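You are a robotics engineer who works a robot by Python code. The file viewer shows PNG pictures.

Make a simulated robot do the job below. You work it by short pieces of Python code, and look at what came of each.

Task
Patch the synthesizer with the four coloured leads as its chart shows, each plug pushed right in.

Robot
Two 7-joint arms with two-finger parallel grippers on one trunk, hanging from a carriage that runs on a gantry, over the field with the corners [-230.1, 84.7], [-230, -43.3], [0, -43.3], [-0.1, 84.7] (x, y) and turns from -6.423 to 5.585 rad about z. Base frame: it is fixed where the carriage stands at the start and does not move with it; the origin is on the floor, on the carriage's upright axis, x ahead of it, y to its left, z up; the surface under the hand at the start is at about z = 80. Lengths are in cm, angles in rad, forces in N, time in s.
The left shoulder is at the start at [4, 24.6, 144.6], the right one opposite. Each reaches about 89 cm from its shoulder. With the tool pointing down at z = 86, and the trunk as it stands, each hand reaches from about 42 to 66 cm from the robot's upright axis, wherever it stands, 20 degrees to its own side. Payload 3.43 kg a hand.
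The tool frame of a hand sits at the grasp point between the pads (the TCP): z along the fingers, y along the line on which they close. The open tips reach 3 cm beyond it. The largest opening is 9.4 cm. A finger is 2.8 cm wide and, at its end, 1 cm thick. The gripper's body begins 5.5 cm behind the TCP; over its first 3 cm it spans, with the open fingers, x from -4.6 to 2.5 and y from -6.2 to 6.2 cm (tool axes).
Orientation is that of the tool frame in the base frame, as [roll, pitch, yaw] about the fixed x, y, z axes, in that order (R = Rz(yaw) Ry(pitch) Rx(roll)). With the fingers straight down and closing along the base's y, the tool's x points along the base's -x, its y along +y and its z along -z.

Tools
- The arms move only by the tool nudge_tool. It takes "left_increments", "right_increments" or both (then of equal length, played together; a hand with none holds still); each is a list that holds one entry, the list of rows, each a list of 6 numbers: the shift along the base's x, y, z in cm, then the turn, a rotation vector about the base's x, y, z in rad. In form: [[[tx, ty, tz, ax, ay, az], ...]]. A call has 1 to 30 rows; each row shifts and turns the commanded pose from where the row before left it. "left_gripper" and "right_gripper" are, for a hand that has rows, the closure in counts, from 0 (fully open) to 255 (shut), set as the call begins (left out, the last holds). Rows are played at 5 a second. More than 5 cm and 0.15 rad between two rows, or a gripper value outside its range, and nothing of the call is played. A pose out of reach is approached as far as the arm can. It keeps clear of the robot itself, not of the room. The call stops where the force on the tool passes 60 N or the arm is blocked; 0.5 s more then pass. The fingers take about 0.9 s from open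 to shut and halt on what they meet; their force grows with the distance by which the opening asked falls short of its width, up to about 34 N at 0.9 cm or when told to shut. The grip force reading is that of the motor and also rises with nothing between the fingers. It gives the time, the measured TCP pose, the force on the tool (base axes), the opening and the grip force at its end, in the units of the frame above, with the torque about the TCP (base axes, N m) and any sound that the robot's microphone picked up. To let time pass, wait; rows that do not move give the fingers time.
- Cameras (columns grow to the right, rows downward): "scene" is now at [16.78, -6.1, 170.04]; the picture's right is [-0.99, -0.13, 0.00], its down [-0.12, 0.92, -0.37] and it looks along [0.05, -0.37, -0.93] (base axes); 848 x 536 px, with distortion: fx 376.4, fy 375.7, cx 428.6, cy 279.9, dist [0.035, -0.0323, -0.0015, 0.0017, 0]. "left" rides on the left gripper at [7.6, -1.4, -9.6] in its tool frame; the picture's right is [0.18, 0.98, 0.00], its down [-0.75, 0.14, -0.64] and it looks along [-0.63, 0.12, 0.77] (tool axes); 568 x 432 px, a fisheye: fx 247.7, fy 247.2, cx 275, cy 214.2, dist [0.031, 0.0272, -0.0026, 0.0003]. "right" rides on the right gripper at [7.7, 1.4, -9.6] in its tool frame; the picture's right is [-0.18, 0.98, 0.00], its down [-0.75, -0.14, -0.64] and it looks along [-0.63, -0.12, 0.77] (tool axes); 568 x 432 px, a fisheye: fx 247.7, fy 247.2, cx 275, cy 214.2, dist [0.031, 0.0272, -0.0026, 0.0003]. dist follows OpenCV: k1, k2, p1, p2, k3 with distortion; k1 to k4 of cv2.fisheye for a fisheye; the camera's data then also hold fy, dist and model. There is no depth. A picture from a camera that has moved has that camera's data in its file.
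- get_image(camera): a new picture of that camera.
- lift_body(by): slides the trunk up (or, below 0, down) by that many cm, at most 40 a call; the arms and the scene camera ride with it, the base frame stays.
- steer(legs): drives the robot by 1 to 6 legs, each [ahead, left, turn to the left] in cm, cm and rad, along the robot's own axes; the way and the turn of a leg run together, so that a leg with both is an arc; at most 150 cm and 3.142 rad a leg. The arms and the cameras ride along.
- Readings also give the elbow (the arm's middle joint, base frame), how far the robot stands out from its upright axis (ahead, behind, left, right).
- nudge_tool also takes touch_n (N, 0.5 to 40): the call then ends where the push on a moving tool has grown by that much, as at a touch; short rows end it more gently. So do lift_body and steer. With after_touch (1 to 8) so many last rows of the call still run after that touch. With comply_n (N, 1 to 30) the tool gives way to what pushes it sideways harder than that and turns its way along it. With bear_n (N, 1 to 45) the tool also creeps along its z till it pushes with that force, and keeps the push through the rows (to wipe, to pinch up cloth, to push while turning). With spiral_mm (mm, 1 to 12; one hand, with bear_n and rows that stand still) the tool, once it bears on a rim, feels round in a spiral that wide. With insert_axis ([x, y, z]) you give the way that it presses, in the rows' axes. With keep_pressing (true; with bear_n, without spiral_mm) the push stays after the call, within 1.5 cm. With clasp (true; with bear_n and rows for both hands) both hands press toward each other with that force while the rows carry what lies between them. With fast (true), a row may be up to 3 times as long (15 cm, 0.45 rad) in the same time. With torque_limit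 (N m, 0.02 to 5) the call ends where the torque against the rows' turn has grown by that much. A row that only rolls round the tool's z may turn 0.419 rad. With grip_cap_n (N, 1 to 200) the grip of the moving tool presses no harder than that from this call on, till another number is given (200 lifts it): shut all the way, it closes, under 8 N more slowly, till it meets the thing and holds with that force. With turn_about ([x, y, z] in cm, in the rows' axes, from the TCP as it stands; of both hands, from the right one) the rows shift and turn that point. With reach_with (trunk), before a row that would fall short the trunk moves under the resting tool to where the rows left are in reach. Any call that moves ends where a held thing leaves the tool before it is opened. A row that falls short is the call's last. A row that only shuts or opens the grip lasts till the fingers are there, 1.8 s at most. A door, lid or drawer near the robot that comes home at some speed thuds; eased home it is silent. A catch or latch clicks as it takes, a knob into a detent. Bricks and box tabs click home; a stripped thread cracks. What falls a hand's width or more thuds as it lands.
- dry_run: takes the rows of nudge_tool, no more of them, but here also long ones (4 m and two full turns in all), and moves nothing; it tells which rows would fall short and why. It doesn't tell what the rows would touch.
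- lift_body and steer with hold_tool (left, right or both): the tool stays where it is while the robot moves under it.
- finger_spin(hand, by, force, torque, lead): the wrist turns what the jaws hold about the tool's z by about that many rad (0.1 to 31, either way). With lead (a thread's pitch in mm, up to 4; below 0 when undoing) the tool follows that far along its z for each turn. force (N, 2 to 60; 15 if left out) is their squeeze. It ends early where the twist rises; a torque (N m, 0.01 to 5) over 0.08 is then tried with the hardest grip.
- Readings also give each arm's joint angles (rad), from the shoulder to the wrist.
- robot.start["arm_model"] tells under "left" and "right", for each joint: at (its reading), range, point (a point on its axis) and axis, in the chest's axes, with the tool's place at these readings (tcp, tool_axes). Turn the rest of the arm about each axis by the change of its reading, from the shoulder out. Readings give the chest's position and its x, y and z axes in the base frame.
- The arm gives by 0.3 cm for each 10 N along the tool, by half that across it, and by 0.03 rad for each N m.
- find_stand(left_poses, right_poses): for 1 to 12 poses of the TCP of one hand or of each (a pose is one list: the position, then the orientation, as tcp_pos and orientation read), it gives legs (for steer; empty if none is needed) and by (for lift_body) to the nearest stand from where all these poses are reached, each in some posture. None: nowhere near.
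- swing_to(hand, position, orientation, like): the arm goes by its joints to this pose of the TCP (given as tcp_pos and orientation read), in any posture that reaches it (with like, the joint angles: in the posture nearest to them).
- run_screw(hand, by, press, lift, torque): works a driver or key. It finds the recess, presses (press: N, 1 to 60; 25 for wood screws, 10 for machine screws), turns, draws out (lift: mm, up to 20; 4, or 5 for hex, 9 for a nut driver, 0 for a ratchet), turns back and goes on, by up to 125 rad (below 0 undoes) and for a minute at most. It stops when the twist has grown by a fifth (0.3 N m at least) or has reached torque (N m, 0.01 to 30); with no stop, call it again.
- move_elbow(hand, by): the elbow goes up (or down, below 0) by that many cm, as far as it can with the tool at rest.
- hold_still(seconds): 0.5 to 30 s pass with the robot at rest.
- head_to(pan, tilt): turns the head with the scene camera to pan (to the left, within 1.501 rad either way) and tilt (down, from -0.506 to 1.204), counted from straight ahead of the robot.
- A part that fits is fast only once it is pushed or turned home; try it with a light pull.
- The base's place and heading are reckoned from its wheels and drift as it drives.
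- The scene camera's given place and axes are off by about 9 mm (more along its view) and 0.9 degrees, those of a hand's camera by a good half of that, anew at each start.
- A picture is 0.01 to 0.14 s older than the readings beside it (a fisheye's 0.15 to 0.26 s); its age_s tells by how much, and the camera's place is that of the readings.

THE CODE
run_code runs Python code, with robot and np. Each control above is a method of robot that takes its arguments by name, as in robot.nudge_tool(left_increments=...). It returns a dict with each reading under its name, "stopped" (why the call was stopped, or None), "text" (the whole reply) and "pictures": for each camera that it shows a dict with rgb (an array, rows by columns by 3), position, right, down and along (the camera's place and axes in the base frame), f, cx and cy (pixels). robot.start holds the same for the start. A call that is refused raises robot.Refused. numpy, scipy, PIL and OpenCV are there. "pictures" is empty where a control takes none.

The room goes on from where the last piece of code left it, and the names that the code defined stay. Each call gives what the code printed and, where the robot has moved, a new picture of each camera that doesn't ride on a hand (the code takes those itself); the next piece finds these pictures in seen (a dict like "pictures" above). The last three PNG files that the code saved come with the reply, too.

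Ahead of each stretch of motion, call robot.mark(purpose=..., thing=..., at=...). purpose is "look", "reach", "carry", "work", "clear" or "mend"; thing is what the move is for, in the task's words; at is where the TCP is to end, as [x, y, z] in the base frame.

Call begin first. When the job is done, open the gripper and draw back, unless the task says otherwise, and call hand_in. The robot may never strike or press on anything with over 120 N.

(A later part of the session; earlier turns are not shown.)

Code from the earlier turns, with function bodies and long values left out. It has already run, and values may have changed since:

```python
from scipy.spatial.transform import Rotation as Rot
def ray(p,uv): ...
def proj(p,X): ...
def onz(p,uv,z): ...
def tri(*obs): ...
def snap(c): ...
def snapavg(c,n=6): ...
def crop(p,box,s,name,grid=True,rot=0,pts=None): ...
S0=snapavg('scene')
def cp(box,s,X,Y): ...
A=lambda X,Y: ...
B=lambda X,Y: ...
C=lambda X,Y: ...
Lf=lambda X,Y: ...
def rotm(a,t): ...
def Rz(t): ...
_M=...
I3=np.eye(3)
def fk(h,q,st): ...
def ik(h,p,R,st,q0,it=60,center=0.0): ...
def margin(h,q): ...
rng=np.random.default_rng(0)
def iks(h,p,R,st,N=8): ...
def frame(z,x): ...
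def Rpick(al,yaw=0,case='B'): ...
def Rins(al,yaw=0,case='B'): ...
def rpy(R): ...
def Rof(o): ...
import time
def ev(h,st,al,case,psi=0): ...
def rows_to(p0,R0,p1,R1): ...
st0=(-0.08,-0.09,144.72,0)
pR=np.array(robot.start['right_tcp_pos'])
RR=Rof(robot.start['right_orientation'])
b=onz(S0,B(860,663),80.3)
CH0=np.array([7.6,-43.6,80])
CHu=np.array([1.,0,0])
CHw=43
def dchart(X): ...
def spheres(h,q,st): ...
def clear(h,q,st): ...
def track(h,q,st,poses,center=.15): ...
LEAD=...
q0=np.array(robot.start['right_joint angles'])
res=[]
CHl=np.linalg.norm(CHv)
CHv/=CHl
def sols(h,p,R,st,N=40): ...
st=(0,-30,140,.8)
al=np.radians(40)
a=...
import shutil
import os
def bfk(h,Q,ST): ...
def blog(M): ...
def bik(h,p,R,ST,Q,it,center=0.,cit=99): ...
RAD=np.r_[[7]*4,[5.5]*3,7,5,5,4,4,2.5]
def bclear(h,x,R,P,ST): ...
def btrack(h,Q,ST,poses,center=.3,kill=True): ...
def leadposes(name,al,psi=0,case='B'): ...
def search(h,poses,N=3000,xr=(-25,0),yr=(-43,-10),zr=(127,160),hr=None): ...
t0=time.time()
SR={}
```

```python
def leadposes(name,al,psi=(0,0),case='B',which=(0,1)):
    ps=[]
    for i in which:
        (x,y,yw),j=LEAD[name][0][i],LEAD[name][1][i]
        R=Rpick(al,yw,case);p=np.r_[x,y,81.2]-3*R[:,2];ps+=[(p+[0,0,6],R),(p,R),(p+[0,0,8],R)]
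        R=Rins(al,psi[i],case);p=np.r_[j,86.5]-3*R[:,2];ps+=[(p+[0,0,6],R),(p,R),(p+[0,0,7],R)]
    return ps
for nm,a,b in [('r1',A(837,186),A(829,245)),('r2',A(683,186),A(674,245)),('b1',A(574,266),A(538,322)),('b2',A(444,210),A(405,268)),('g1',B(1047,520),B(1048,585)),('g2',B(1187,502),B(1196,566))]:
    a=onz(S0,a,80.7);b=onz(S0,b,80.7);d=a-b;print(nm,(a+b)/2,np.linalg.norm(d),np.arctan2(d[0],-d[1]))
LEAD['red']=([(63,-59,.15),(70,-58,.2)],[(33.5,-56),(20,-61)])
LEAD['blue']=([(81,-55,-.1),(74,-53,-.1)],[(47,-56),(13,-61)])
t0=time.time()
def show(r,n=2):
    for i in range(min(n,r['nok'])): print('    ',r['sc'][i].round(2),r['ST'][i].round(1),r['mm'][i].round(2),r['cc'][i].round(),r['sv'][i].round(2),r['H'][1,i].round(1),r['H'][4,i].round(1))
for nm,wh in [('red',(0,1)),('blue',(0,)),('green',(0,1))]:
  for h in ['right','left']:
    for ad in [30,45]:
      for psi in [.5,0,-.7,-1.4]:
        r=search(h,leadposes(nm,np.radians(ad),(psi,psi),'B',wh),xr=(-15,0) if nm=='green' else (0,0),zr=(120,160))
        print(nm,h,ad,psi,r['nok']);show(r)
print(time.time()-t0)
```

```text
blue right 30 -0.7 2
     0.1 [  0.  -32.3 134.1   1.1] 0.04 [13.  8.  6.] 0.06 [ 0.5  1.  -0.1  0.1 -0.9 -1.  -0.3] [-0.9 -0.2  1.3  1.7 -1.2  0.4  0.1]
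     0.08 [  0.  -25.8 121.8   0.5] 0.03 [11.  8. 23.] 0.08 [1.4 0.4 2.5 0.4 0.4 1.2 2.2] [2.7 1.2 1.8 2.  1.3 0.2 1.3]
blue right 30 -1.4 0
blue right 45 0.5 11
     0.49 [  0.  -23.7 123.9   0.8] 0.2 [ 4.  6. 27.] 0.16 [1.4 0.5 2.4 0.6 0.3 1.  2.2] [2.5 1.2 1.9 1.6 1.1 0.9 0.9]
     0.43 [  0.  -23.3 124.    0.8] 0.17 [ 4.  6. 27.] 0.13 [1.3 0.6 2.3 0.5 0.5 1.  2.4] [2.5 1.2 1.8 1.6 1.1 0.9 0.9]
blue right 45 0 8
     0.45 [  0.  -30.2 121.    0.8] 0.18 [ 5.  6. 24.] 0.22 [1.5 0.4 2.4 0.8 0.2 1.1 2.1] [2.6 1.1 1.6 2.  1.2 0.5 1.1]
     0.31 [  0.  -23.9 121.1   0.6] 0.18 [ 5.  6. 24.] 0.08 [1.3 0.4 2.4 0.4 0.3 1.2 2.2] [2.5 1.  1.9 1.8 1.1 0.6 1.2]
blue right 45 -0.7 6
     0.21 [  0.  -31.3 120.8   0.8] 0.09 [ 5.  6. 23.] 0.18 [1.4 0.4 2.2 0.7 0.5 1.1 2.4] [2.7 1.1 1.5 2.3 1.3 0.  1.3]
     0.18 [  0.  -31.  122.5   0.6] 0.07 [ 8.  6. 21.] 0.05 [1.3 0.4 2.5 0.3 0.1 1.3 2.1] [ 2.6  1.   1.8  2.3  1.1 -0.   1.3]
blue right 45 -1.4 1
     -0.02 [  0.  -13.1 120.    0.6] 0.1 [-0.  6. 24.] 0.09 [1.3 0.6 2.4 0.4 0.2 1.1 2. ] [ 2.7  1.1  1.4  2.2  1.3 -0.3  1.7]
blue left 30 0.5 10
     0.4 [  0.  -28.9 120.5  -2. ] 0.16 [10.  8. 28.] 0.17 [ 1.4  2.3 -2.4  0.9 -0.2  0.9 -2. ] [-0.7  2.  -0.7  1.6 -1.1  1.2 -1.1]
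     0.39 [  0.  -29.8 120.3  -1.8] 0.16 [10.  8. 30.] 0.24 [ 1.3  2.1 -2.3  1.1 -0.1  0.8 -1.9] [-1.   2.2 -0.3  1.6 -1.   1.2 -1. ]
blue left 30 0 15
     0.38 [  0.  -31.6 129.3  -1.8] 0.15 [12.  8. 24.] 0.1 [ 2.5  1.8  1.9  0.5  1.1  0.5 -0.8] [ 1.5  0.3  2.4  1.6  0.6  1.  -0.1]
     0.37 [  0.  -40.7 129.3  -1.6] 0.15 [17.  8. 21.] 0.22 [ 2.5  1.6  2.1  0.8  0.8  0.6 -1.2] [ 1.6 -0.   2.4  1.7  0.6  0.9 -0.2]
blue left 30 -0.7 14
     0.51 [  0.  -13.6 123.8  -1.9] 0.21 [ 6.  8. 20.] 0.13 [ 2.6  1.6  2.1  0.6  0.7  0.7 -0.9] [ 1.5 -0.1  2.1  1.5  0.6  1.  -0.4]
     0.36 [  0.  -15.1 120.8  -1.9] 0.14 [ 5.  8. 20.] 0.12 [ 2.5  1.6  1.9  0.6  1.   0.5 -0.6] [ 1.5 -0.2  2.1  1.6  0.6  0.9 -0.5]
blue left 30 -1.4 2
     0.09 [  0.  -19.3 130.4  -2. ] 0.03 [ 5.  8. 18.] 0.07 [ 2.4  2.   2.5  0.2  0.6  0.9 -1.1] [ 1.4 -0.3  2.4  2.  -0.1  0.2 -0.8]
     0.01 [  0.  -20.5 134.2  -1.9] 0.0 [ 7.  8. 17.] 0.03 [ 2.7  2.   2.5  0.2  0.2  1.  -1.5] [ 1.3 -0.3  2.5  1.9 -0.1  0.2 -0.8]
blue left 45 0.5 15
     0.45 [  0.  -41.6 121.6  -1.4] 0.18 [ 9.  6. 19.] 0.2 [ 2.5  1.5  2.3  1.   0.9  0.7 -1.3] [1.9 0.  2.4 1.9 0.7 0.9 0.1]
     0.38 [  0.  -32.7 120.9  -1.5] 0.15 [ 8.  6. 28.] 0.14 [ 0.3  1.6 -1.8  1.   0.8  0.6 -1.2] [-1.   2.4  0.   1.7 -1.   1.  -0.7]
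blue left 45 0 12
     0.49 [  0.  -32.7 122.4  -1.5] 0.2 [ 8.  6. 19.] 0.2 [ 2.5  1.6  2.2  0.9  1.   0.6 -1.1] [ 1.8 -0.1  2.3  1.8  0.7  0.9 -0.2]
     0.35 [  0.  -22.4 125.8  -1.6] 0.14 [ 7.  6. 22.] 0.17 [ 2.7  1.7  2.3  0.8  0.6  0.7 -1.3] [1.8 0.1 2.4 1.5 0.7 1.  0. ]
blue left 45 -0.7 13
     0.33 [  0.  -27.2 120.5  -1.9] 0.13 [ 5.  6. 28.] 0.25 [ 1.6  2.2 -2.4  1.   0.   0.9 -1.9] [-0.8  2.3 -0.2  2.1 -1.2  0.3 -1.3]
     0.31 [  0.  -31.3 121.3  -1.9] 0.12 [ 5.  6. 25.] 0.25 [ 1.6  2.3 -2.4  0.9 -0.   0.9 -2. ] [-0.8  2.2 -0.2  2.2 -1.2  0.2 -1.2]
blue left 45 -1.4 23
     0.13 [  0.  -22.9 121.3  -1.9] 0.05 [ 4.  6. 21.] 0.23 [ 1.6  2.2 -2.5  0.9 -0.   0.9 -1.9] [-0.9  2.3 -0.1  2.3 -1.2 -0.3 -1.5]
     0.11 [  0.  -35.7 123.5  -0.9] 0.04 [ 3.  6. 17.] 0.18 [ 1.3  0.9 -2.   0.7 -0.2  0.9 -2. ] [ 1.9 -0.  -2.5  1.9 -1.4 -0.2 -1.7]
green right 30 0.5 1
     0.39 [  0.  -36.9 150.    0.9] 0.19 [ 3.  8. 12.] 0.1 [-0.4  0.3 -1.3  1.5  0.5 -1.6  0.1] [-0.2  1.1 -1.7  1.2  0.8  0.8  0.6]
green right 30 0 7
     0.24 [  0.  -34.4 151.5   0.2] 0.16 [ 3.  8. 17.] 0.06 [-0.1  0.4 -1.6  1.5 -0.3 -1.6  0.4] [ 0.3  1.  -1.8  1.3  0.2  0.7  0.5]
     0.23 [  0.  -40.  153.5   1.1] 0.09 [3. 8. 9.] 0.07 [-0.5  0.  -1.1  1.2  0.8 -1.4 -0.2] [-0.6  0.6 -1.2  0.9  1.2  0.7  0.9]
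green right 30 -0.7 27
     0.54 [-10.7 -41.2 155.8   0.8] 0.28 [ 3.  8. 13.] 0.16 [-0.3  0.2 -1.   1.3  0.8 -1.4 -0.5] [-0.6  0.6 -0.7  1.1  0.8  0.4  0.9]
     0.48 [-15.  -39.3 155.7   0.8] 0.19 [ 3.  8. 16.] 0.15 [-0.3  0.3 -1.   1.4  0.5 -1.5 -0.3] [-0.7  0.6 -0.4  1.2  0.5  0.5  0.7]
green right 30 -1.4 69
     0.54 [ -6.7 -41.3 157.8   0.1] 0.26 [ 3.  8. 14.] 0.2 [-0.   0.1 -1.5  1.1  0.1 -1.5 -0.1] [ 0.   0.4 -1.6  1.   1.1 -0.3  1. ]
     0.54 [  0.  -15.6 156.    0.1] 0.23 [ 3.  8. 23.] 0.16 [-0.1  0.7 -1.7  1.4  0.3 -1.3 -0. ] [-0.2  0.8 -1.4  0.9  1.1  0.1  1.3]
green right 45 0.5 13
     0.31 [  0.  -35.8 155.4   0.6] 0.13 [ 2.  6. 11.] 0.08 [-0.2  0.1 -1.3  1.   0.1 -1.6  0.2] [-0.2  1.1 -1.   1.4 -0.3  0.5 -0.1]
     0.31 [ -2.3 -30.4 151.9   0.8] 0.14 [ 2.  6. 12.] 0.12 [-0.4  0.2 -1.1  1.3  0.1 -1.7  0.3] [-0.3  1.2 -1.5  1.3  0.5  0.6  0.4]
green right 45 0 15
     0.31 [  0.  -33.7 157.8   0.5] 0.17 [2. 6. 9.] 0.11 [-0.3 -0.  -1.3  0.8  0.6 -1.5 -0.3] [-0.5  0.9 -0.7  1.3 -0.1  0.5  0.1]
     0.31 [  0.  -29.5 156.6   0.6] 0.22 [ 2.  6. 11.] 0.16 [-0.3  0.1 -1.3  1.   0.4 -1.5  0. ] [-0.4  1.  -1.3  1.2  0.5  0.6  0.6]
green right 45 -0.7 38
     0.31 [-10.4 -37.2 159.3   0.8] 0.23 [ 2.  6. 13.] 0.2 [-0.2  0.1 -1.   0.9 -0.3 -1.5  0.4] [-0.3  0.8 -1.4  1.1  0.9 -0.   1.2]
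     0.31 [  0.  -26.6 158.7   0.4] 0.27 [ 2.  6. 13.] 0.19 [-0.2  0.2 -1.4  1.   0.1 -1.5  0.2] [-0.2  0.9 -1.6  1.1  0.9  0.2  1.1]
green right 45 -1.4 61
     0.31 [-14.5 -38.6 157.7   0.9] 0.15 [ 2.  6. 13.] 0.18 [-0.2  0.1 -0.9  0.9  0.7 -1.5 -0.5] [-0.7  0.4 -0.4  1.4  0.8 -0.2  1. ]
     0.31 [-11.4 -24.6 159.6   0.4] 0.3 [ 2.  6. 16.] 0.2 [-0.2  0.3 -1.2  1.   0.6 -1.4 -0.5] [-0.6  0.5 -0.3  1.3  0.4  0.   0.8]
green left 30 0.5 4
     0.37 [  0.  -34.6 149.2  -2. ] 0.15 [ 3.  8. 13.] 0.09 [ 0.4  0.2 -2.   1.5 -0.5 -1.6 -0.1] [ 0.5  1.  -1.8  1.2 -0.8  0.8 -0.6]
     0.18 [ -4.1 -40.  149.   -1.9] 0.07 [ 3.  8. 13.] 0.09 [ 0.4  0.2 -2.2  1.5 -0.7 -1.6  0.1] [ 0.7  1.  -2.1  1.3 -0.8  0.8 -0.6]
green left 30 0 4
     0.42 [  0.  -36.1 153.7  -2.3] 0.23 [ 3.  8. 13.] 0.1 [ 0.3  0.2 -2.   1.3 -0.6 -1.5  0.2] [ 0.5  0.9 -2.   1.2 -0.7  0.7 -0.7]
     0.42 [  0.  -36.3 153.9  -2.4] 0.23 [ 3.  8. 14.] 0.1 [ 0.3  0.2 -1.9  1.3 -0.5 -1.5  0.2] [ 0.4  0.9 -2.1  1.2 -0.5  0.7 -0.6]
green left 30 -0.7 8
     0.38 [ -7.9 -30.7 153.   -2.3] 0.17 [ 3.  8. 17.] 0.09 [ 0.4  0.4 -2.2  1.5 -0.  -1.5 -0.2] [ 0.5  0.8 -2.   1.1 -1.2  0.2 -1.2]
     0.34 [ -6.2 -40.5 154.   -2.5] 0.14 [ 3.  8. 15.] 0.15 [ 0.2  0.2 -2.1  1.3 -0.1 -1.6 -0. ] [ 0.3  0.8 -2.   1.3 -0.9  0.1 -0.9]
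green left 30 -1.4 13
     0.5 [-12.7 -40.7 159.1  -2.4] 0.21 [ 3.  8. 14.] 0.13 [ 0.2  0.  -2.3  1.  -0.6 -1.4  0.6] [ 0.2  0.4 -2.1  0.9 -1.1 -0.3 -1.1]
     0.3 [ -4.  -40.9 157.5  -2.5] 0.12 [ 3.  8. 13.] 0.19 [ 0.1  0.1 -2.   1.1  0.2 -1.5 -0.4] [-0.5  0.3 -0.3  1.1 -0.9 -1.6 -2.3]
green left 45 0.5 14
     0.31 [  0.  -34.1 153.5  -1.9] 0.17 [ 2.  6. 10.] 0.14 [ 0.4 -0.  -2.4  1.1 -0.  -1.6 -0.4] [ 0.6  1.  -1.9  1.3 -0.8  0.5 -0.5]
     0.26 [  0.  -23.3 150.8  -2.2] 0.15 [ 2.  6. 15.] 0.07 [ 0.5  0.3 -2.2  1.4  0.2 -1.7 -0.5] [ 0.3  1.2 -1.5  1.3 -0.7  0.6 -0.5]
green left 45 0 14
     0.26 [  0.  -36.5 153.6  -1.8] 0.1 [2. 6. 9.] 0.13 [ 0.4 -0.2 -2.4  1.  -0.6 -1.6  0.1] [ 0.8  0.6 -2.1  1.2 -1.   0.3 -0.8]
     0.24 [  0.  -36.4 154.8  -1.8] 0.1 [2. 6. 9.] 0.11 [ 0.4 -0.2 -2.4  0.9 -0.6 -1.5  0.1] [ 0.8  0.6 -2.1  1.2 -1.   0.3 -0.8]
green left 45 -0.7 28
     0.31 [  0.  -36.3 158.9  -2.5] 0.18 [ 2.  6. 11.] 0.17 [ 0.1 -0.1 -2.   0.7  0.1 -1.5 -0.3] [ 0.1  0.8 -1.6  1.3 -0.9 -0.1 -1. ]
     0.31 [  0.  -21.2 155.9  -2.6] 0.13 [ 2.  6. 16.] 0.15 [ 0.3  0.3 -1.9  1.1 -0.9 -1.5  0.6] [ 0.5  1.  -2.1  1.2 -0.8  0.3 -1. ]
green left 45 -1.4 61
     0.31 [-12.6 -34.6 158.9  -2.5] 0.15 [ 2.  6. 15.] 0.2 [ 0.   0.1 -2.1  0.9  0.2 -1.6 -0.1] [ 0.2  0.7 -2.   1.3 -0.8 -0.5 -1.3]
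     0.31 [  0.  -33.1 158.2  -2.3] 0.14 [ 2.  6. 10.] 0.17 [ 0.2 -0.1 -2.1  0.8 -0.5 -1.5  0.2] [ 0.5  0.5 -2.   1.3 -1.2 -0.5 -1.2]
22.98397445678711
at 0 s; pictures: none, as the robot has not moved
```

```python
def evo(h,poses,lo4,hi4,N=6000,G=5,center=.3,cw=4):
    lo4=np.array(lo4,float);hi4=np.array(hi4,float);lo,hi=_M[h]['rg'].T
    ST=lo4+(hi4-lo4)*rng.random((N,4));Q=lo+(hi-lo)*(.1+.8*rng.random((N,7)));it=35
    for g in range(G):
        Q,e,_=bik(h,*poses[0],ST,Q,it,.3,it-6);k=e<.005;Q,ST=Q[k],ST[k]
        ok,mm,cc,sv,H=btrack(h,Q,ST,poses,center)
        sc=np.where(ok,np.minimum(np.minimum(mm/.4,cc.min(1)/cw),sv/.25),-9)
        o=np.argsort(-sc);o=o[ok[o]]
        if len(o)==0: return dict(nok=0)
        keep=[];cl=[]
        for i in o:
            f=np.r_[H[1,i],H[4,i]]
            for c in cl:
                if np.abs(c[0]-f).max()<1.5:
                    if len(c[1])<8:c[1].append(i)
                    break
            else: cl.append((f,[i]))
        cl=cl[:5];b=[c[1][0] for c in cl];keep=sum([c[1] for c in cl],[])
        out=dict(sc=sc[b],ST=ST[b],mm=mm[b],cc=cc[b],sv=sv[b],H=H[:,b],nok=len(b))
        j=np.r_[keep,rng.choice(keep,500)];nz=np.r_[np.zeros(len(keep)),np.ones(500)][:,None]
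        ST=np.clip(ST[j]+nz*rng.normal(size=(len(j),4))*[3,4,3,.15],lo4,hi4);Q=np.clip(Q[j]+nz*rng.normal(size=(len(j),7))*.15,lo,hi);it=18
    return out
t0=time.time();EV={}
for nm,wh in [('red',(0,1)),('blue',(0,)),('blue',(0,1))]:
  for h in ['right','left']:
    for ad,psi in [(35,0),(45,0),(40,-.6),(40,.5)]:
        r=evo(h,leadposes(nm,np.radians(ad),(psi,psi),'B',wh),[0,-43,125,0 if h=='right' else -3],[0,-5,155,2.6 if h=='right' else -.3]);EV[nm,wh,h,ad,psi]=r
        print(nm,wh,h,ad,psi);show(r,2)
print(time.time()-t0)
```

```text
red (0, 1) right 35 0
     0.43 [  0.  -28.8 125.1   0.6] 0.17 [ 5.  8. 20.] 0.41 [ 1.6 -0.2  2.2  1.7  0.4  0.2  2. ] [2.4 1.2 1.9 2.  1.  0.6 0.8]
     0.42 [  0.  -34.5 144.7   0.7] 0.18 [11.  8. 24.] 0.11 [ 0.9  0.8 -2.   0.9 -1.1 -0.3  0.9] [ 0.1  1.3 -2.   1.5  1.1  0.4  0.9]
red (0, 1) right 45 0
     0.39 [  0.   -5.6 131.4   0.3] 0.15 [ 8.  6. 27.] 0.13 [ 1.2  0.9 -2.   0.9 -1.1 -0.6  0.3] [ 1.2  1.8 -2.2  1.4 -0.6  1.  -0. ]
     0.38 [  0.  -19.4 144.7   0.7] 0.15 [ 8.  6. 26.] 0.11 [ 0.4  0.9 -0.9  0.8 -1.  -0.9  0.2] [-0.4  1.3 -1.5  1.3  1.   0.6  0.9]
red (0, 1) right 40 -0.6
     0.38 [  0.   -5.  128.9   0.3] 0.15 [ 8.  7. 27.] 0.12 [ 1.3  0.9 -2.   1.  -1.1 -0.5  0.3] [ 1.6  2.2 -2.3  1.6 -0.5  0.8  0.4]
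     0.27 [  0.   -9.2 125.9   0. ] 0.11 [ 3.  7. 19.] 0.14 [ 1.4 -0.2  2.1  1.1  0.3  0.5  1.9] [2.2 1.1 2.4 1.7 1.  0.5 1.3]
red (0, 1) right 40 0.5
     0.72 [  0.  -39.2 147.    1.2] 0.29 [ 8.  7. 28.] 0.18 [ 0.5  1.1 -1.7  1.  -1.  -0.3  1.1] [-0.3  1.1 -1.8  1.3  1.1  0.5  0.7]
     0.57 [  0.  -26.8 125.8   0.6] 0.23 [ 2.  7. 21.] 0.42 [ 1.5 -0.1  2.2  1.7  0.3  0.2  2. ] [2.2 1.  2.1 1.9 0.9 0.8 0.6]
red (0, 1) left 35 0
     0.26 [  0.  -11.2 128.7  -2.6] 0.1 [10.  8. 25.] 0.07 [ 1.8  2.1  2.   1.   1.2 -0.3 -0.4] [ 1.6  1.1  2.3  1.5  0.7  1.1 -0. ]
     0.26 [  0.  -28.7 142.4  -2.3] 0.1 [11.  8. 23.] 0.06 [-0.7  0.9 -1.7  0.8  1.2 -0.5 -0.6] [-0.1  1.3 -1.1  1.5 -1.1  0.5 -1. ]
red (0, 1) left 45 0
     0.33 [  0.   -5.  128.7  -2.6] 0.13 [ 6.  6. 27.] 0.08 [ 2.   2.   1.9  0.9  1.1 -0.5 -0.3] [1.8 1.1 2.2 1.4 0.8 1.  0. ]
     0.22 [  0.  -20.2 141.2  -2.4] 0.09 [ 8.  6. 23.] 0.06 [-0.7  0.9 -1.7  0.7  1.1 -0.6 -0.5] [-0.3  1.4 -0.9  1.5 -1.1  0.5 -1. ]
red (0, 1) left 40 -0.6
     0.45 [  0.   -5.  125.   -2.3] 0.18 [ 9.  7. 24.] 0.28 [ 2.3  1.5  1.6  1.3  1.1 -0.4 -0.5] [ 1.6  0.3  2.2  1.6  0.7  0.9 -0.3]
red (0, 1) left 40 0.5
     0.52 [  0.  -25.  142.   -2.2] 0.21 [ 9.  7. 29.] 0.14 [-0.6  1.1 -1.6  1.   1.1 -0.4 -0.8] [-0.1  1.3 -0.9  1.3 -1.1  0.6 -0.8]
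     0.35 [  0.   -5.  128.4  -2.5] 0.14 [ 9.  7. 29.] 0.11 [ 2.   1.9  1.8  1.   1.1 -0.5 -0.3] [2.4 1.5 2.  1.1 0.9 1.3 0.6]
blue (0,) right 35 0
     0.39 [  0.  -41.7 125.    0.8] 0.15 [13.  8. 24.] 0.16 [1.4 0.4 2.4 0.6 0.5 1.1 2.5] [2.5 1.2 1.9 2.  1.1 0.4 1.1]
blue (0,) right 45 0
     0.45 [  0.  -39.3 125.    0.9] 0.18 [ 9.  6. 24.] 0.14 [1.3 0.5 2.4 0.6 0.5 1.2 2.5] [2.5 1.1 1.8 2.1 1.1 0.3 1. ]
blue (0,) right 40 -0.6
     0.25 [  0.  -35.5 125.    0.7] 0.1 [11.  7. 23.] 0.1 [1.3 0.4 2.5 0.4 0.4 1.2 2.4] [ 2.5  1.2  1.8  2.2  1.2 -0.   1.2]
blue (0,) right 40 0.5
     0.57 [  0.  -36.6 125.    0.9] 0.23 [ 9.  7. 26.] 0.18 [1.4 0.5 2.3 0.7 0.5 1.  2.5] [2.4 1.1 2.  1.8 1.  0.8 0.9]
     0.18 [  0.  -26.6 129.    1.1] 0.07 [ 4.  7. 29.] 0.05 [ 0.9  1.  -2.5  0.3 -1.   0.7  0.8] [ 1.3  2.2 -2.5  1.4 -0.7  1.1 -0.3]
blue (0,) left 35 0
     0.53 [  0.  -31.9 125.   -1.6] 0.21 [12.  8. 22.] 0.21 [ 2.5  1.6  2.   0.8  1.   0.5 -1. ] [ 1.7  0.   2.4  1.7  0.7  1.  -0.1]
blue (0,) left 45 0
     0.56 [  0.  -22.5 125.   -1.7] 0.22 [ 5.  6. 22.] 0.15 [ 2.6  1.7  2.2  0.6  0.9  0.6 -1. ] [ 1.8  0.1  2.3  1.5  0.8  1.  -0. ]
     0.21 [  0.  -40.6 125.   -1.5] 0.08 [ 8.  6. 26.] 0.06 [-0.2  1.4 -1.6  0.5  1.3  0.5 -0.9] [-1.1  2.4  0.1  1.9 -1.   0.6 -0.9]
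blue (0,) left 40 -0.6
     0.56 [  0.  -14.4 125.   -1.8] 0.23 [ 5.  7. 20.] 0.14 [ 2.7  1.7  2.3  0.6  0.6  0.7 -1.2] [ 1.6 -0.1  2.2  1.5  0.6  0.9 -0.4]
blue (0,) left 40 0.5
     0.44 [  0.  -43.  125.   -1.5] 0.17 [13.  7. 22.] 0.2 [ 2.5  1.6  2.1  0.8  1.   0.6 -1.2] [1.8 0.2 2.4 1.8 0.7 0.9 0. ]
     0.33 [  0.  -40.1 125.   -1.5] 0.13 [12.  7. 28.] 0.09 [-0.1  1.5 -1.8  0.7  1.2  0.4 -0.9] [-1.   2.3 -0.1  1.8 -0.8  0.9 -0.7]
blue (0, 1) right 35 0
     0.21 [  0.  -32.9 128.4   0.8] 0.08 [ 9.  8. 19.] 0.11 [1.3 0.5 2.5 0.5 0.5 1.  2.4] [2.5 1.4 1.9 1.7 1.2 0.6 1.1]
blue (0, 1) right 45 0
     0.16 [  0.  -32.1 129.8   0.9] 0.06 [ 6.  6. 19.] 0.09 [1.1 0.6 2.5 0.4 0.4 1.1 2.4] [2.4 1.3 1.8 1.8 1.2 0.4 1.1]
blue (0, 1) right 40 -0.6
blue (0, 1) right 40 0.5
     0.47 [  0.  -26.3 125.7   0.7] 0.19 [ 6.  7. 23.] 0.12 [1.3 0.5 2.4 0.5 0.5 1.  2.3] [2.4 1.2 2.  1.5 1.  1.  0.9]
blue (0, 1) left 35 0
blue (0, 1) left 45 0
blue (0, 1) left 40 -0.6
blue (0, 1) left 40 0.5
37.759406089782715
at 0 s; pictures: none, as the robot has not moved
```

```python
def evalgrid(nm,al,psi,ST,dz,which=(0,1),center=.3,qs=None):
    # trunk is dz higher for the insertion; poses are expressed relative to the pick height
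    ps=leadposes(nm,al,psi,'B',which);out=[]
    for i,(p,R) in enumerate(ps):
        k=i%6
        if k==2: p=p-[0,0,min(dz,8)]
        if k==0: p=p-[0,0,min(dz,3)]
        if k>=3: p=p-[0,0,dz]
        out.append((p,R))
    Q=np.tile(qs if qs is not None else [.3,.9,-1.6,1,-.9,-.3,1.1],(len(ST),1)).astype(float)
    Q,e,_=bik('right',*out[0],ST,Q,30,.3,22)
    ok,mm,cc,sv,H=btrack('right',Q,ST,out,center);ok&=e<.005
    sc=np.where(ok,np.minimum(np.minimum(mm/.4,cc.min(1)/(2 if nm=='green' else 5)),sv/.25),-9)
    return dict(sc=sc,ST=ST,mm=mm,cc=cc,sv=sv,H=H)
def top(r,n=2):
    o=np.argsort(-r['sc']);show({**{k:(v[o] if k!='H' else v[:,o]) for k,v in r.items()},'nok':int((r['sc']>-9).sum())},n)
import itertools
G1=np.array(list(itertools.product([0],[-42.5,-38,-33,-28,-22],range(126,156,3),np.arange(.6,1.9,.1))),float)
t0=time.time()
for nm in ['red','blue']:
  for ad in [40,45]:
    for psi in [.2,.6]:
      for dz in [0,8,16]:
        print(nm,ad,psi,dz);top(evalgrid(nm,np.radians(ad),(psi,psi),G1,dz),1)
print(time.time()-t0)
```

```text
red 40 0.2 0
     0.5 [  0. -38. 147.   1.] 0.2 [ 9.  7. 26.] 0.13 [ 0.7  0.9 -1.8  0.9 -1.1 -0.3  1. ] [-0.2  1.2 -1.9  1.4  1.1  0.4  0.8]
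red 40 0.2 8
     0.42 [  0. -33. 147.   1.] 0.25 [ 9.  2. 21.] 0.13 [ 0.5  1.  -1.7  1.  -1.  -0.4  0.9] [-0.5  0.8 -1.5  0.8  1.1  0.6  1. ]
red 40 0.2 16
     -1.18 [  0.  -33.  147.    0.9] 0.14 [ 9. -6. 18.] 0.02 [ 0.7  0.9 -1.7  0.9 -1.1 -0.4  0.9] [-0.3  0.5 -1.   0.2  0.4  1.2  0.5]
red 40 0.6 0
     0.8 [  0. -28. 144.   1.] 0.32 [ 9.  7. 31.] 0.21 [ 0.5  1.2 -1.6  1.1 -1.  -0.4  0.9] [-0.2  1.2 -1.9  1.2  1.1  0.7  0.7]
red 40 0.6 8
     0.42 [  0.  -28.  147.    1.1] 0.31 [ 8.  2. 19.] 0.11 [ 0.3  1.2 -1.6  1.  -0.8 -0.3  1. ] [-0.6  0.7 -1.2  0.4  0.9  1.2  0.7]
red 40 0.6 16
     -1.17 [  0.  -42.5 147.    1.4] 0.12 [ 7. -6. 14.] 0.02 [ 0.2  1.2 -1.6  1.1 -0.9 -0.2  1.3] [-0.5  0.4 -0.7  0.2  0.   1.2  0. ]
red 45 0.2 0
     0.39 [  0.  -38.  147.    1.1] 0.15 [ 6.  6. 26.] 0.11 [ 0.6  1.  -1.8  0.9 -1.1 -0.3  1.1] [-0.3  1.2 -1.9  1.5  1.2  0.2  0.8]
red 45 0.2 8
     0.63 [  0.  -28.  144.    0.9] 0.27 [ 8.  3. 26.] 0.18 [ 0.7  1.  -1.7  1.  -1.1 -0.4  0.9] [-0.3  1.  -1.8  1.   1.1  0.5  0.9]
red 45 0.2 16
     -0.97 [  0.  -42.5 144.    1.4] 0.12 [ 6. -5. 10.] 0.06 [ 0.3  1.2 -1.6  1.2 -1.  -0.2  1.3] [-0.6  0.4 -1.2  0.4  1.2  0.6  1.2]
red 45 0.6 0
     0.73 [  0.  -22.  144.    0.9] 0.31 [ 8.  6. 29.] 0.18 [ 0.5  1.1 -1.7  1.  -1.  -0.4  0.8] [-0.1  1.3 -2.   1.2  1.   0.7  0.6]
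red 45 0.6 8
     0.63 [  0.  -22.  144.    0.9] 0.44 [ 8.  3. 27.] 0.16 [ 0.5  1.1 -1.7  1.  -1.  -0.4  0.8] [-0.4  1.  -1.6  0.8  0.9  0.9  0.7]
red 45 0.6 16
     -0.97 [  0.  -33.  147.    1.1] 0.2 [ 7. -5. 17.] 0.06 [ 0.5  1.  -1.7  0.9 -1.  -0.3  1. ] [-0.4  0.5 -1.1  0.2  0.4  1.1  0.4]
blue 40 0.2 0
blue 40 0.2 8
blue 40 0.2 16
blue 40 0.6 0
blue 40 0.6 8
blue 40 0.6 16
     -1.18 [  0.  -33.  135.    1.4] 0.03 [ 6. -6. 13.] 0.05 [ 0.3  1.1 -2.2  0.3 -0.7  0.9  1.3] [-0.7  0.6 -0.6  0.2  0.3  1.5  0.4]
blue 45 0.2 0
blue 45 0.2 8
blue 45 0.2 16
blue 45 0.6 0
blue 45 0.6 8
blue 45 0.6 16
     -0.97 [  0.  -38.  135.    1.6] 0.0 [ 5. -5. 12.] 0.05 [-0.   1.1 -2.2  0.2 -0.4  1.   1.7] [-0.8  0.5 -0.5  0.3  0.8  1.3  0.8]
4.639073133468628
at 0 s; pictures: none, as the robot has not moved
```

```python
for nm,a,b in [('r1',A(837,186),A(829,245)),('r2',A(683,186),A(674,245)),('b1',A(574,266),A(538,322)),('b2',A(444,210),A(405,268)),('g1',B(1047,520),B(1048,585)),('g2',B(1187,502),B(1196,566))]:
    a=onz(S0,a,80.7);b=onz(S0,b,80.7);d=a-b;print(nm,(a+b)/2,np.linalg.norm(d).round(2),np.arctan2(d[0],-d[1]).round(2))
def evposes(ps,ST,qs,center=.3,cw=5):
    Q=np.tile(qs,(len(ST),1)).astype(float)
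    Q,e,_=bik('right',*ps[0],ST,Q,40,.3,30)
    ok,mm,cc,sv,H=btrack('right',Q,ST,ps,center);ok&=e<.005
    sc=np.where(ok,np.minimum(np.minimum(mm/.4,cc.min(1)/cw),sv/.25),-9)
    return dict(sc=sc,ST=ST,mm=mm,cc=cc,sv=sv,H=H)
def top2(r,n=3,ix=(1,)):
    for i in np.argsort(-r['sc'])[:n]:
        if r['sc'][i]>-9: print('    ',r['sc'][i].round(2),r['ST'][i].round(1),r['mm'][i].round(2),r['cc'][i].round(),r['sv'][i].round(2),*[r['H'][j,i].round(1) for j in ix])
G2=np.array(list(itertools.product([0],[-42.5,-38,-33,-28,-22],range(120,150,2),np.arange(.6,2.1,.1))),float)
for xy in [(81,-56),(74,-54)]:
  for ad in [25,35,45]:
    R=Rpick(np.radians(ad),-.1);p=np.r_[xy,81.2]-3*R[:,2]
    print(xy,ad);top2(evposes([(p+[0,0,3],R),(p,R)],G2,[.2,1.1,-1.6,.8,-.9,.3,1.3]))
```

```text
r1 [ 62.821 -58.763  80.7  ] 3.18 0.15
r2 [ 69.842 -57.812  80.7  ] 3.18 0.16
b1 [ 74.11  -53.024  80.7  ] 3.13 -0.23
b2 [ 80.944 -55.035  80.7  ] 3.31 -0.23
g1 [  0.042 -49.744  80.7  ] 3.11 0.06
g2 [ -6.09  -51.427  80.7  ] 3.07 0.15
(81, -56) 25
     1.27 [  0.  -42.5 120.    1.6] 0.72 [11.  9. 36.] 0.32 [-0.   1.8 -1.8  1.2 -0.2  0.7  1.5]
     1.25 [  0.  -38.  120.    1.5] 0.71 [10.  9. 36.] 0.31 [ 0.   1.9 -1.7  1.2 -0.4  0.6  1.3]
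     1.2 [  0.  -28.  120.    1.4] 0.76 [ 7.  9. 36.] 0.3 [ 0.   1.8 -1.8  1.1 -0.3  0.6  1.2]
(81, -56) 35
     1.16 [  0.  -38.  120.    1.6] 0.79 [ 8.  8. 36.] 0.29 [-0.1  1.8 -1.8  1.1 -0.4  0.7  1.4]
     1.07 [  0.  -38.  122.    1.6] 0.81 [ 9.  8. 37.] 0.27 [-0.1  1.7 -1.8  1.1 -0.4  0.7  1.4]
     1.04 [  0.  -33.  120.    1.5] 0.8 [ 7.  8. 36.] 0.26 [-0.1  1.8 -1.7  1.1 -0.6  0.6  1.2]
(81, -56) 45
     0.94 [  0.  -38.  120.    1.7] 0.74 [ 5.  6. 37.] 0.24 [-0.3  1.6 -1.8  1.  -0.4  0.7  1.5]
     0.94 [  0.  -33.  120.    1.6] 0.83 [ 6.  6. 37.] 0.23 [-0.2  1.6 -1.7  1.  -0.5  0.7  1.3]
     0.92 [  0.  -38.  122.    1.7] 0.77 [ 6.  6. 37.] 0.23 [-0.3  1.6 -1.8  1.  -0.4  0.7  1.5]
(74, -54) 25
     1.6 [  0.  -33.  122.    1.5] 0.65 [11.  9. 36.] 0.4 [-0.1  1.9 -1.8  1.5 -0.2  0.4  1.4]
     1.58 [  0.  -42.5 124.    1.6] 0.68 [14.  9. 36.] 0.39 [-0.1  1.9 -1.7  1.5 -0.3  0.4  1.5]
     1.58 [  0.  -28.  122.    1.4] 0.65 [10.  9. 36.] 0.39 [-0.   1.9 -1.7  1.4 -0.3  0.4  1.3]
(74, -54) 35
     1.54 [  0.  -28.  120.    1.5] 0.68 [ 8.  8. 36.] 0.39 [-0.1  1.9 -1.8  1.4 -0.4  0.4  1.4]
     1.54 [  0.  -42.5 120.    1.7] 0.67 [ 9.  8. 36.] 0.4 [-0.1  1.9 -1.8  1.5 -0.3  0.5  1.6]
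     1.54 [  0.  -33.  120.    1.6] 0.69 [ 8.  8. 36.] 0.39 [-0.2  1.9 -1.8  1.4 -0.2  0.5  1.5]
(74, -54) 45
     1.17 [  0.  -38.  132.    1.8] 0.77 [ 9.  6. 35.] 0.3 [-0.4  1.4 -1.7  1.  -0.3  0.6  1.7]
     1.17 [  0.  -22.  130.    1.6] 0.75 [10.  6. 35.] 0.3 [-0.4  1.4 -1.8  1.  -0.2  0.5  1.6]
     1.17 [  0.  -28.  130.    1.6] 0.87 [10.  6. 36.] 0.3 [-0.3  1.5 -1.7  1.1 -0.4  0.5  1.5]
at 0 s; pictures: none, as the robot has not moved
```

```python
print('cabinet foot',onz(S0,(380,138),0),onz(S0,(540,153),0),'shelf',onz(S0,(97,238),0),onz(S0,(70,177),0),'red thing',onz(S0,(790,230),90))
al=np.radians(40)
stR=np.array([-.5,-28,144.7,1.0])
Rg=Rpick(al,.15);pg=np.array([62.8,-58.8,81.2])-3*Rg[:,2]
pre=pg+[0,0,14]
R1=Rz(-1.0)@Rg;p1=Rz(-1.0)@(pre-stR[:3])+np.array(st0[:3])
q1,e=ik('right',p1,R1,st0,[.4,1.3,-1.6,1.4,-1,-.4,.9],center=.3);print(p1,q1,e)
for s in np.linspace(0,1,11):
    q=q0+(q1-q0)*s;x,R,P,_=fk('right',q,st0);print(round(s,1),x.round(1),P[3].round(),np.round(clear('right',q,st0),1),dchart(np.array([x+R@[0,5.7,3],x+R@[0,-5.7,3]])).round(1))
print(robot.dry_run(right_increments=[[rows_to(pR,RR,p1,R1)]])['text'])
print([ (round(a[0],2),a[2].round(2)) for a in track('right',q0,st0,[(p1,R1)])])
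```

```text
cabinet foot [  64.566 -157.061    0.   ] [ -26.046 -157.914    0.   ] shelf [195.587 -74.671   0.   ] [ 228.195 -108.439    0.   ] red thing [-63.21  -61.975  90.   ]
[  9.653 -68.724  97.518] [ 0.324  1.544 -1.252  1.574 -1.217 -0.456  1.005] 6.6844552536110735e-09
0.0 [ 34.2 -38.9 113.8] [ 16. -54. 157.] [12.9 36.3] [ 6.7 16.5]
0.1 [ 33.9 -44.4 112.9] [ 14. -55. 156.] [15.  35.3] [11.  21.2]
0.2 [ 32.6 -49.5 111.7] [ 12. -56. 155.] [17.6 34.1] [14.8 25.3]
0.3 [ 30.5 -54.1 110.3] [ 10. -57. 154.] [20.2 32.5] [18.1 28.8]
0.4 [ 27.8 -57.9 108.6] [  9. -57. 152.] [22.3 30.7] [20.6 31.5]
0.5 [ 24.8 -61.1 106.7] [  8. -58. 151.] [23.6 28.5] [22.5 33.3]
0.6 [ 21.5 -63.5 104.7] [  7. -58. 149.] [24.3 26.2] [23.8 34.4]
0.7 [ 18.2 -65.4 102.6] [  6. -59. 147.] [24.5 23.8] [24.7 34.9]
0.8 [ 15.  -66.8 100.7] [  6. -59. 145.] [24.5 21.3] [25.3 34.9]
0.9 [ 12.1 -67.8  98.9] [  6. -59. 143.] [24.2 19. ] [25.9 34.5]
1.0 [  9.7 -68.7  97.5] [  6. -58. 141.] [24.  16.9] [27.  34.2]
every row is in reach
[(np.float64(-0.08), array([-1.15,  1.8 ,  0.01,  1.62, -1.01, -0.28,  1.16]))]
at 0 s; pictures: scene
```

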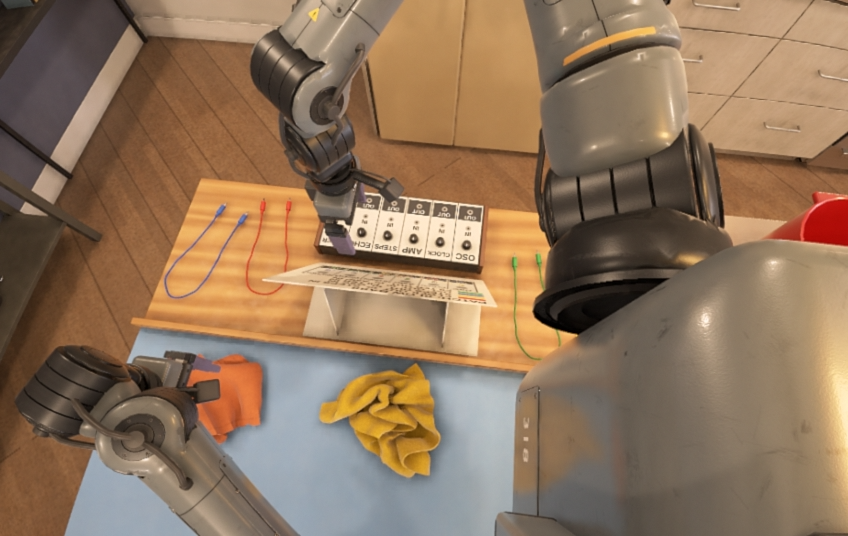

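```python
fl=lambda v:[float(x) for x in v]
robot.mark(purpose='reach',thing='red lead, first plug',at=fl(pg))
r=robot.swing_to(hand='right',position=fl(p1),orientation=rpy(R1),like=fl(q1))
print(r['text'])
VIEWS=[]
def view(tag,n=5):
    p=snapavg('right',n);p['tcp']=np.array(cur['right_tcp_pos']);p['R']=Rof(cur['right_orientation']);p['tag']=tag;p['base']=cur.get('robot x, y, heading');p['open']=cur['right_opening'];VIEWS.append(p);return p
cur=r
V=view('swing');crop(V,(0,0,568,432),2.5,'a.png')
S1=snapavg('scene');crop(S1,(280,150,700,400),3.5,'b.png')
```

```text
time_s: 3.0
left_tcp_pos: [51.52, -6.5, 112.56]
left_orientation: [-3.141, 0.0, -3.141]
left_wrist_force: [-0.6, 0.5, -0.3]
left_wrist_torque: [0.03, -0.01, -0.02]
left_opening: 9.4
left_grasp_force: 0.1
left_joint angles: [0.59, -0.286, -0.597, 1.354, 0.284, -2.009, 0.386]
left_elbow: [23.76, 13.47, 119.51]
right_tcp_pos: [9.54, -68.74, 97.44]
right_orientation: [-3.136, -0.696, -2.423]
right_wrist_force: [-0.2, 0.1, -0.2]
right_wrist_torque: [0.06, 0.02, -0.01]
right_opening: 9.38
right_grasp_force: 0.0
right_joint angles: [0.138, 1.548, -1.065, 1.576, -1.213, -0.461, 1.002]
right_elbow: [6.05, -58.44, 141.26]
trunk travel left (down, up): [-59.9, 18.2]
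robot x, y, heading: [0.09, 0.36, -0.001]
stands out: [56.6, 9.4, 31.7, 75.0]
chest position: [-0.09, -0.1, 144.73]
chest axes: [[1.0, 0.0, 0.0], [0.0, 1.0, -0.0001], [0.0, 0.0001, 1.0]]
head pan, tilt: [-1.44, 1.189]
at 3 s; pictures: scene, a.png, b.png
```

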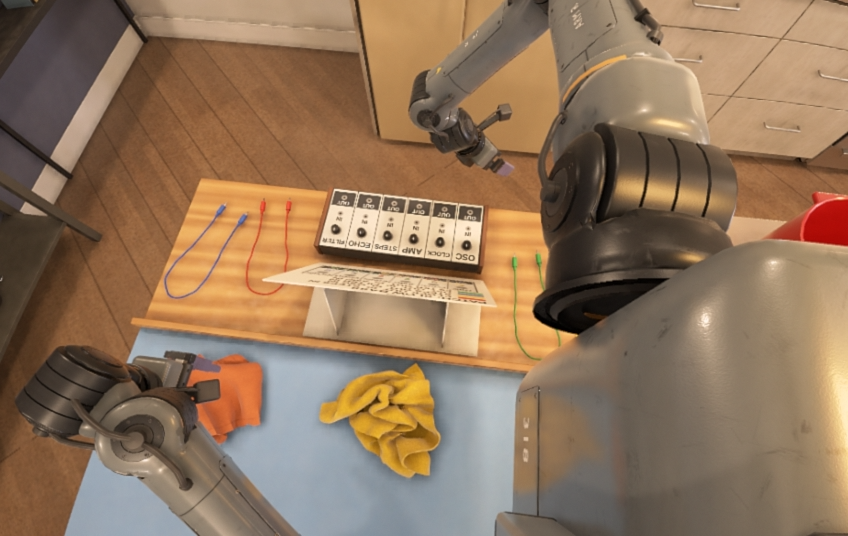

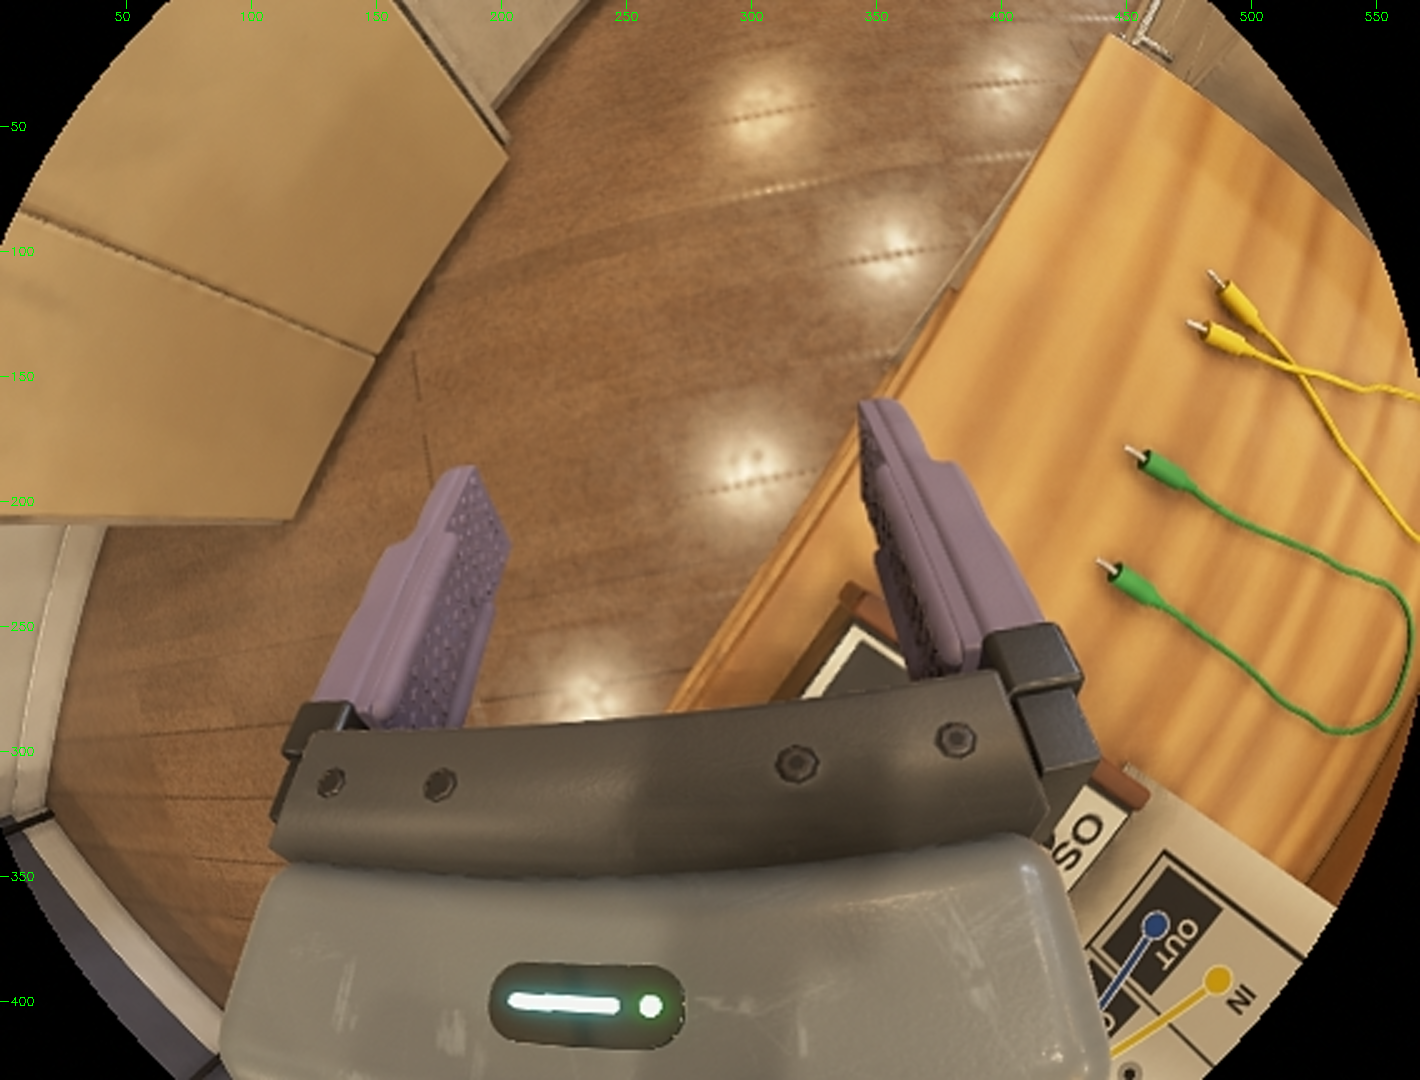

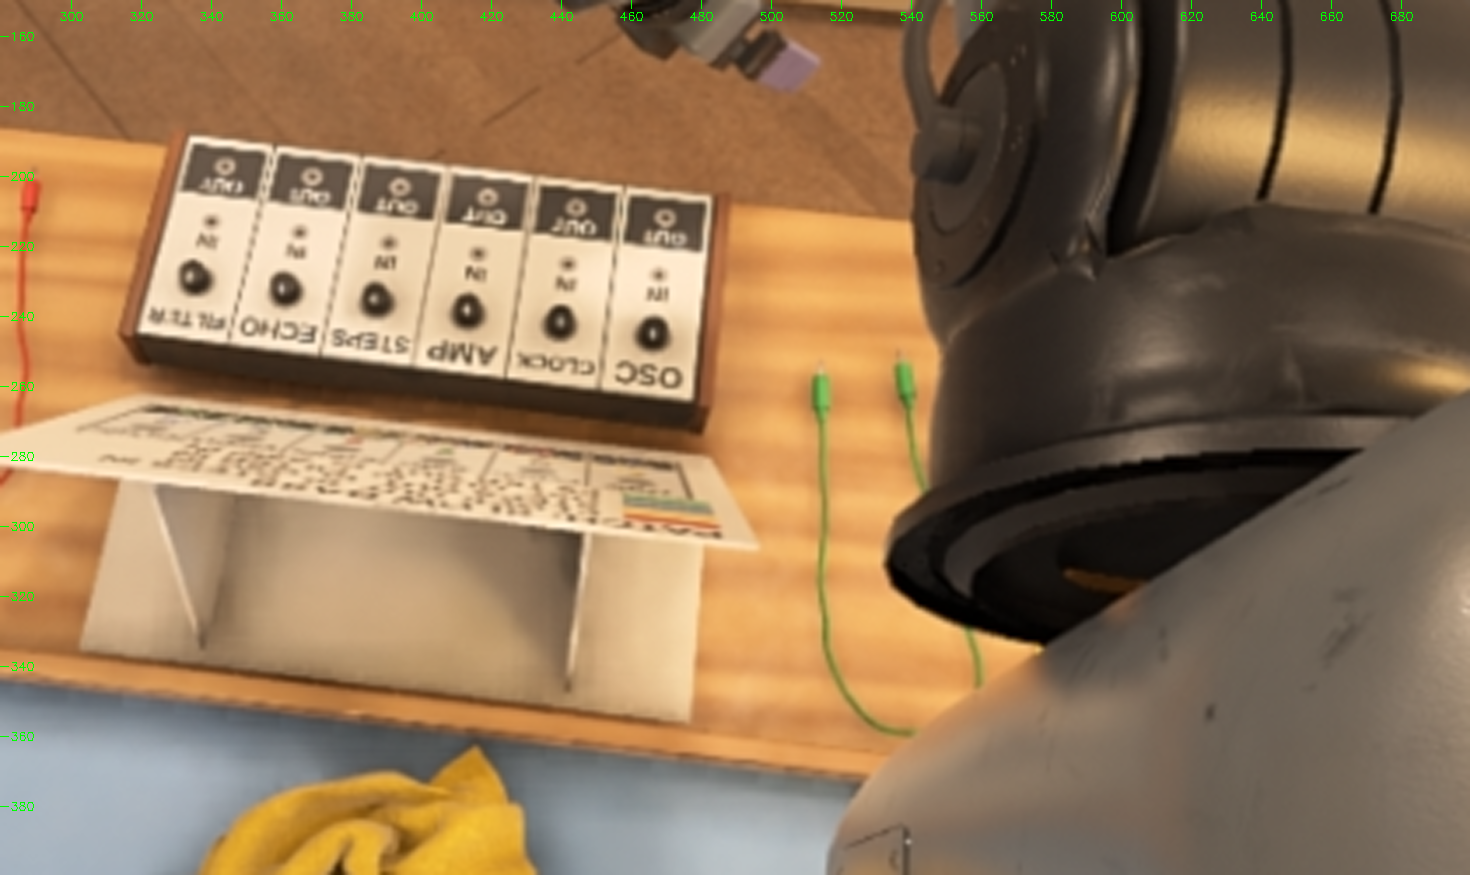

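```python
V1=V;D=lambda X,Y:cp((0,0),2.5,X,Y)
print(tri((V1,D(1133,586)),(S0,B(1047,552))),tri((V1,D(1163,470)),(S0,B(1191,533))))
for uv in [(1188,321),(1203,331),(1241,344),(1210,271),(1225,290),(1252,319)]: print(onz(V1,D(*uv),80.7))
print('synth corner',tri((V1,D(856,624)),(S0,B(862,214))),tri((V1,D(1133,813)),(S0,B(828,567))))
crop(V1,(430,95,568,255),8,'c.png')
def leg(dx,dy,dth,h0):
    v=(Rz(-h0)@[dx,dy,0])[:2]
    if abs(dth)>1e-4:
        Vm=np.array([[np.sin(dth),-(1-np.cos(dth))],[1-np.cos(dth),np.sin(dth)]])/dth;v=np.linalg.solve(Vm,v)
    return [float(v[0]),float(v[1]),float(dth)]
lg=leg(-.6,-28.2,1.0,0);print(lg)
cur=robot.steer(legs=[lg]);print(cur['text'])
V2=view('standR');crop(V2,(0,0,568,432),2.5,'a.png')
```

```text
(array([  0.444, -49.704,  80.658]), [0.38, 0.38]) (array([ -5.684, -51.358,  80.611]), [0.4, 0.4])
[-13.519 -53.768  80.7  ]
[-13.663 -52.679  80.7  ]
[-14.767 -50.112  80.7  ]
[-17.404 -53.694  80.7  ]
[-17.033 -52.364  80.7  ]
[-16.731 -50.026  80.7  ]
synth corner (array([  9.928, -62.356,  86.012]), [0.15, 0.15]) (array([ 10.029, -45.678,  85.343]), [0.24, 0.24])
[-14.649146316513734, -25.509876876145572, 1.0]
time_s: 8.2
left_tcp_pos: [47.95, 1.09, 112.51]
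left_orientation: [-3.141, -0.001, -2.838]
left_wrist_force: [-0.7, 0.0, 0.2]
left_wrist_torque: [-0.02, 0.04, 0.02]
left_opening: 9.4
left_grasp_force: 0.1
left_joint angles: [0.59, -0.286, -0.597, 1.354, 0.284, -2.009, 0.386]
left_elbow: [15.62, 11.67, 119.59]
right_tcp_pos: [26.57, -70.93, 97.5]
right_orientation: [-3.135, -0.696, -2.124]
right_wrist_force: [0.7, -1.1, 1.5]
right_wrist_torque: [0.0, -0.03, -0.01]
right_opening: 9.38
right_grasp_force: 0.0
right_joint angles: [0.138, 1.548, -1.065, 1.578, -1.213, -0.459, 1.004]
right_elbow: [19.98, -62.46, 141.6]
trunk travel left (down, up): [-60.0, 18.1]
robot x, y, heading: [-3.35, -8.15, 0.307]
stands out: [56.6, 9.4, 31.7, 75.0]
chest position: [-3.14, -8.12, 144.59]
chest axes: [[0.9545, 0.2983, 0.0], [-0.2983, 0.9545, 0.0], [0.0, 0.0, 1.0]]
head pan, tilt: [-1.44, 1.189]
stops so far: 1
stopped in leg 1: the robot was blocked (the scanner: something stands in the base's way); the commanded pose is now the measured one
at 8 s; pictures: scene, c.png, a.png
```

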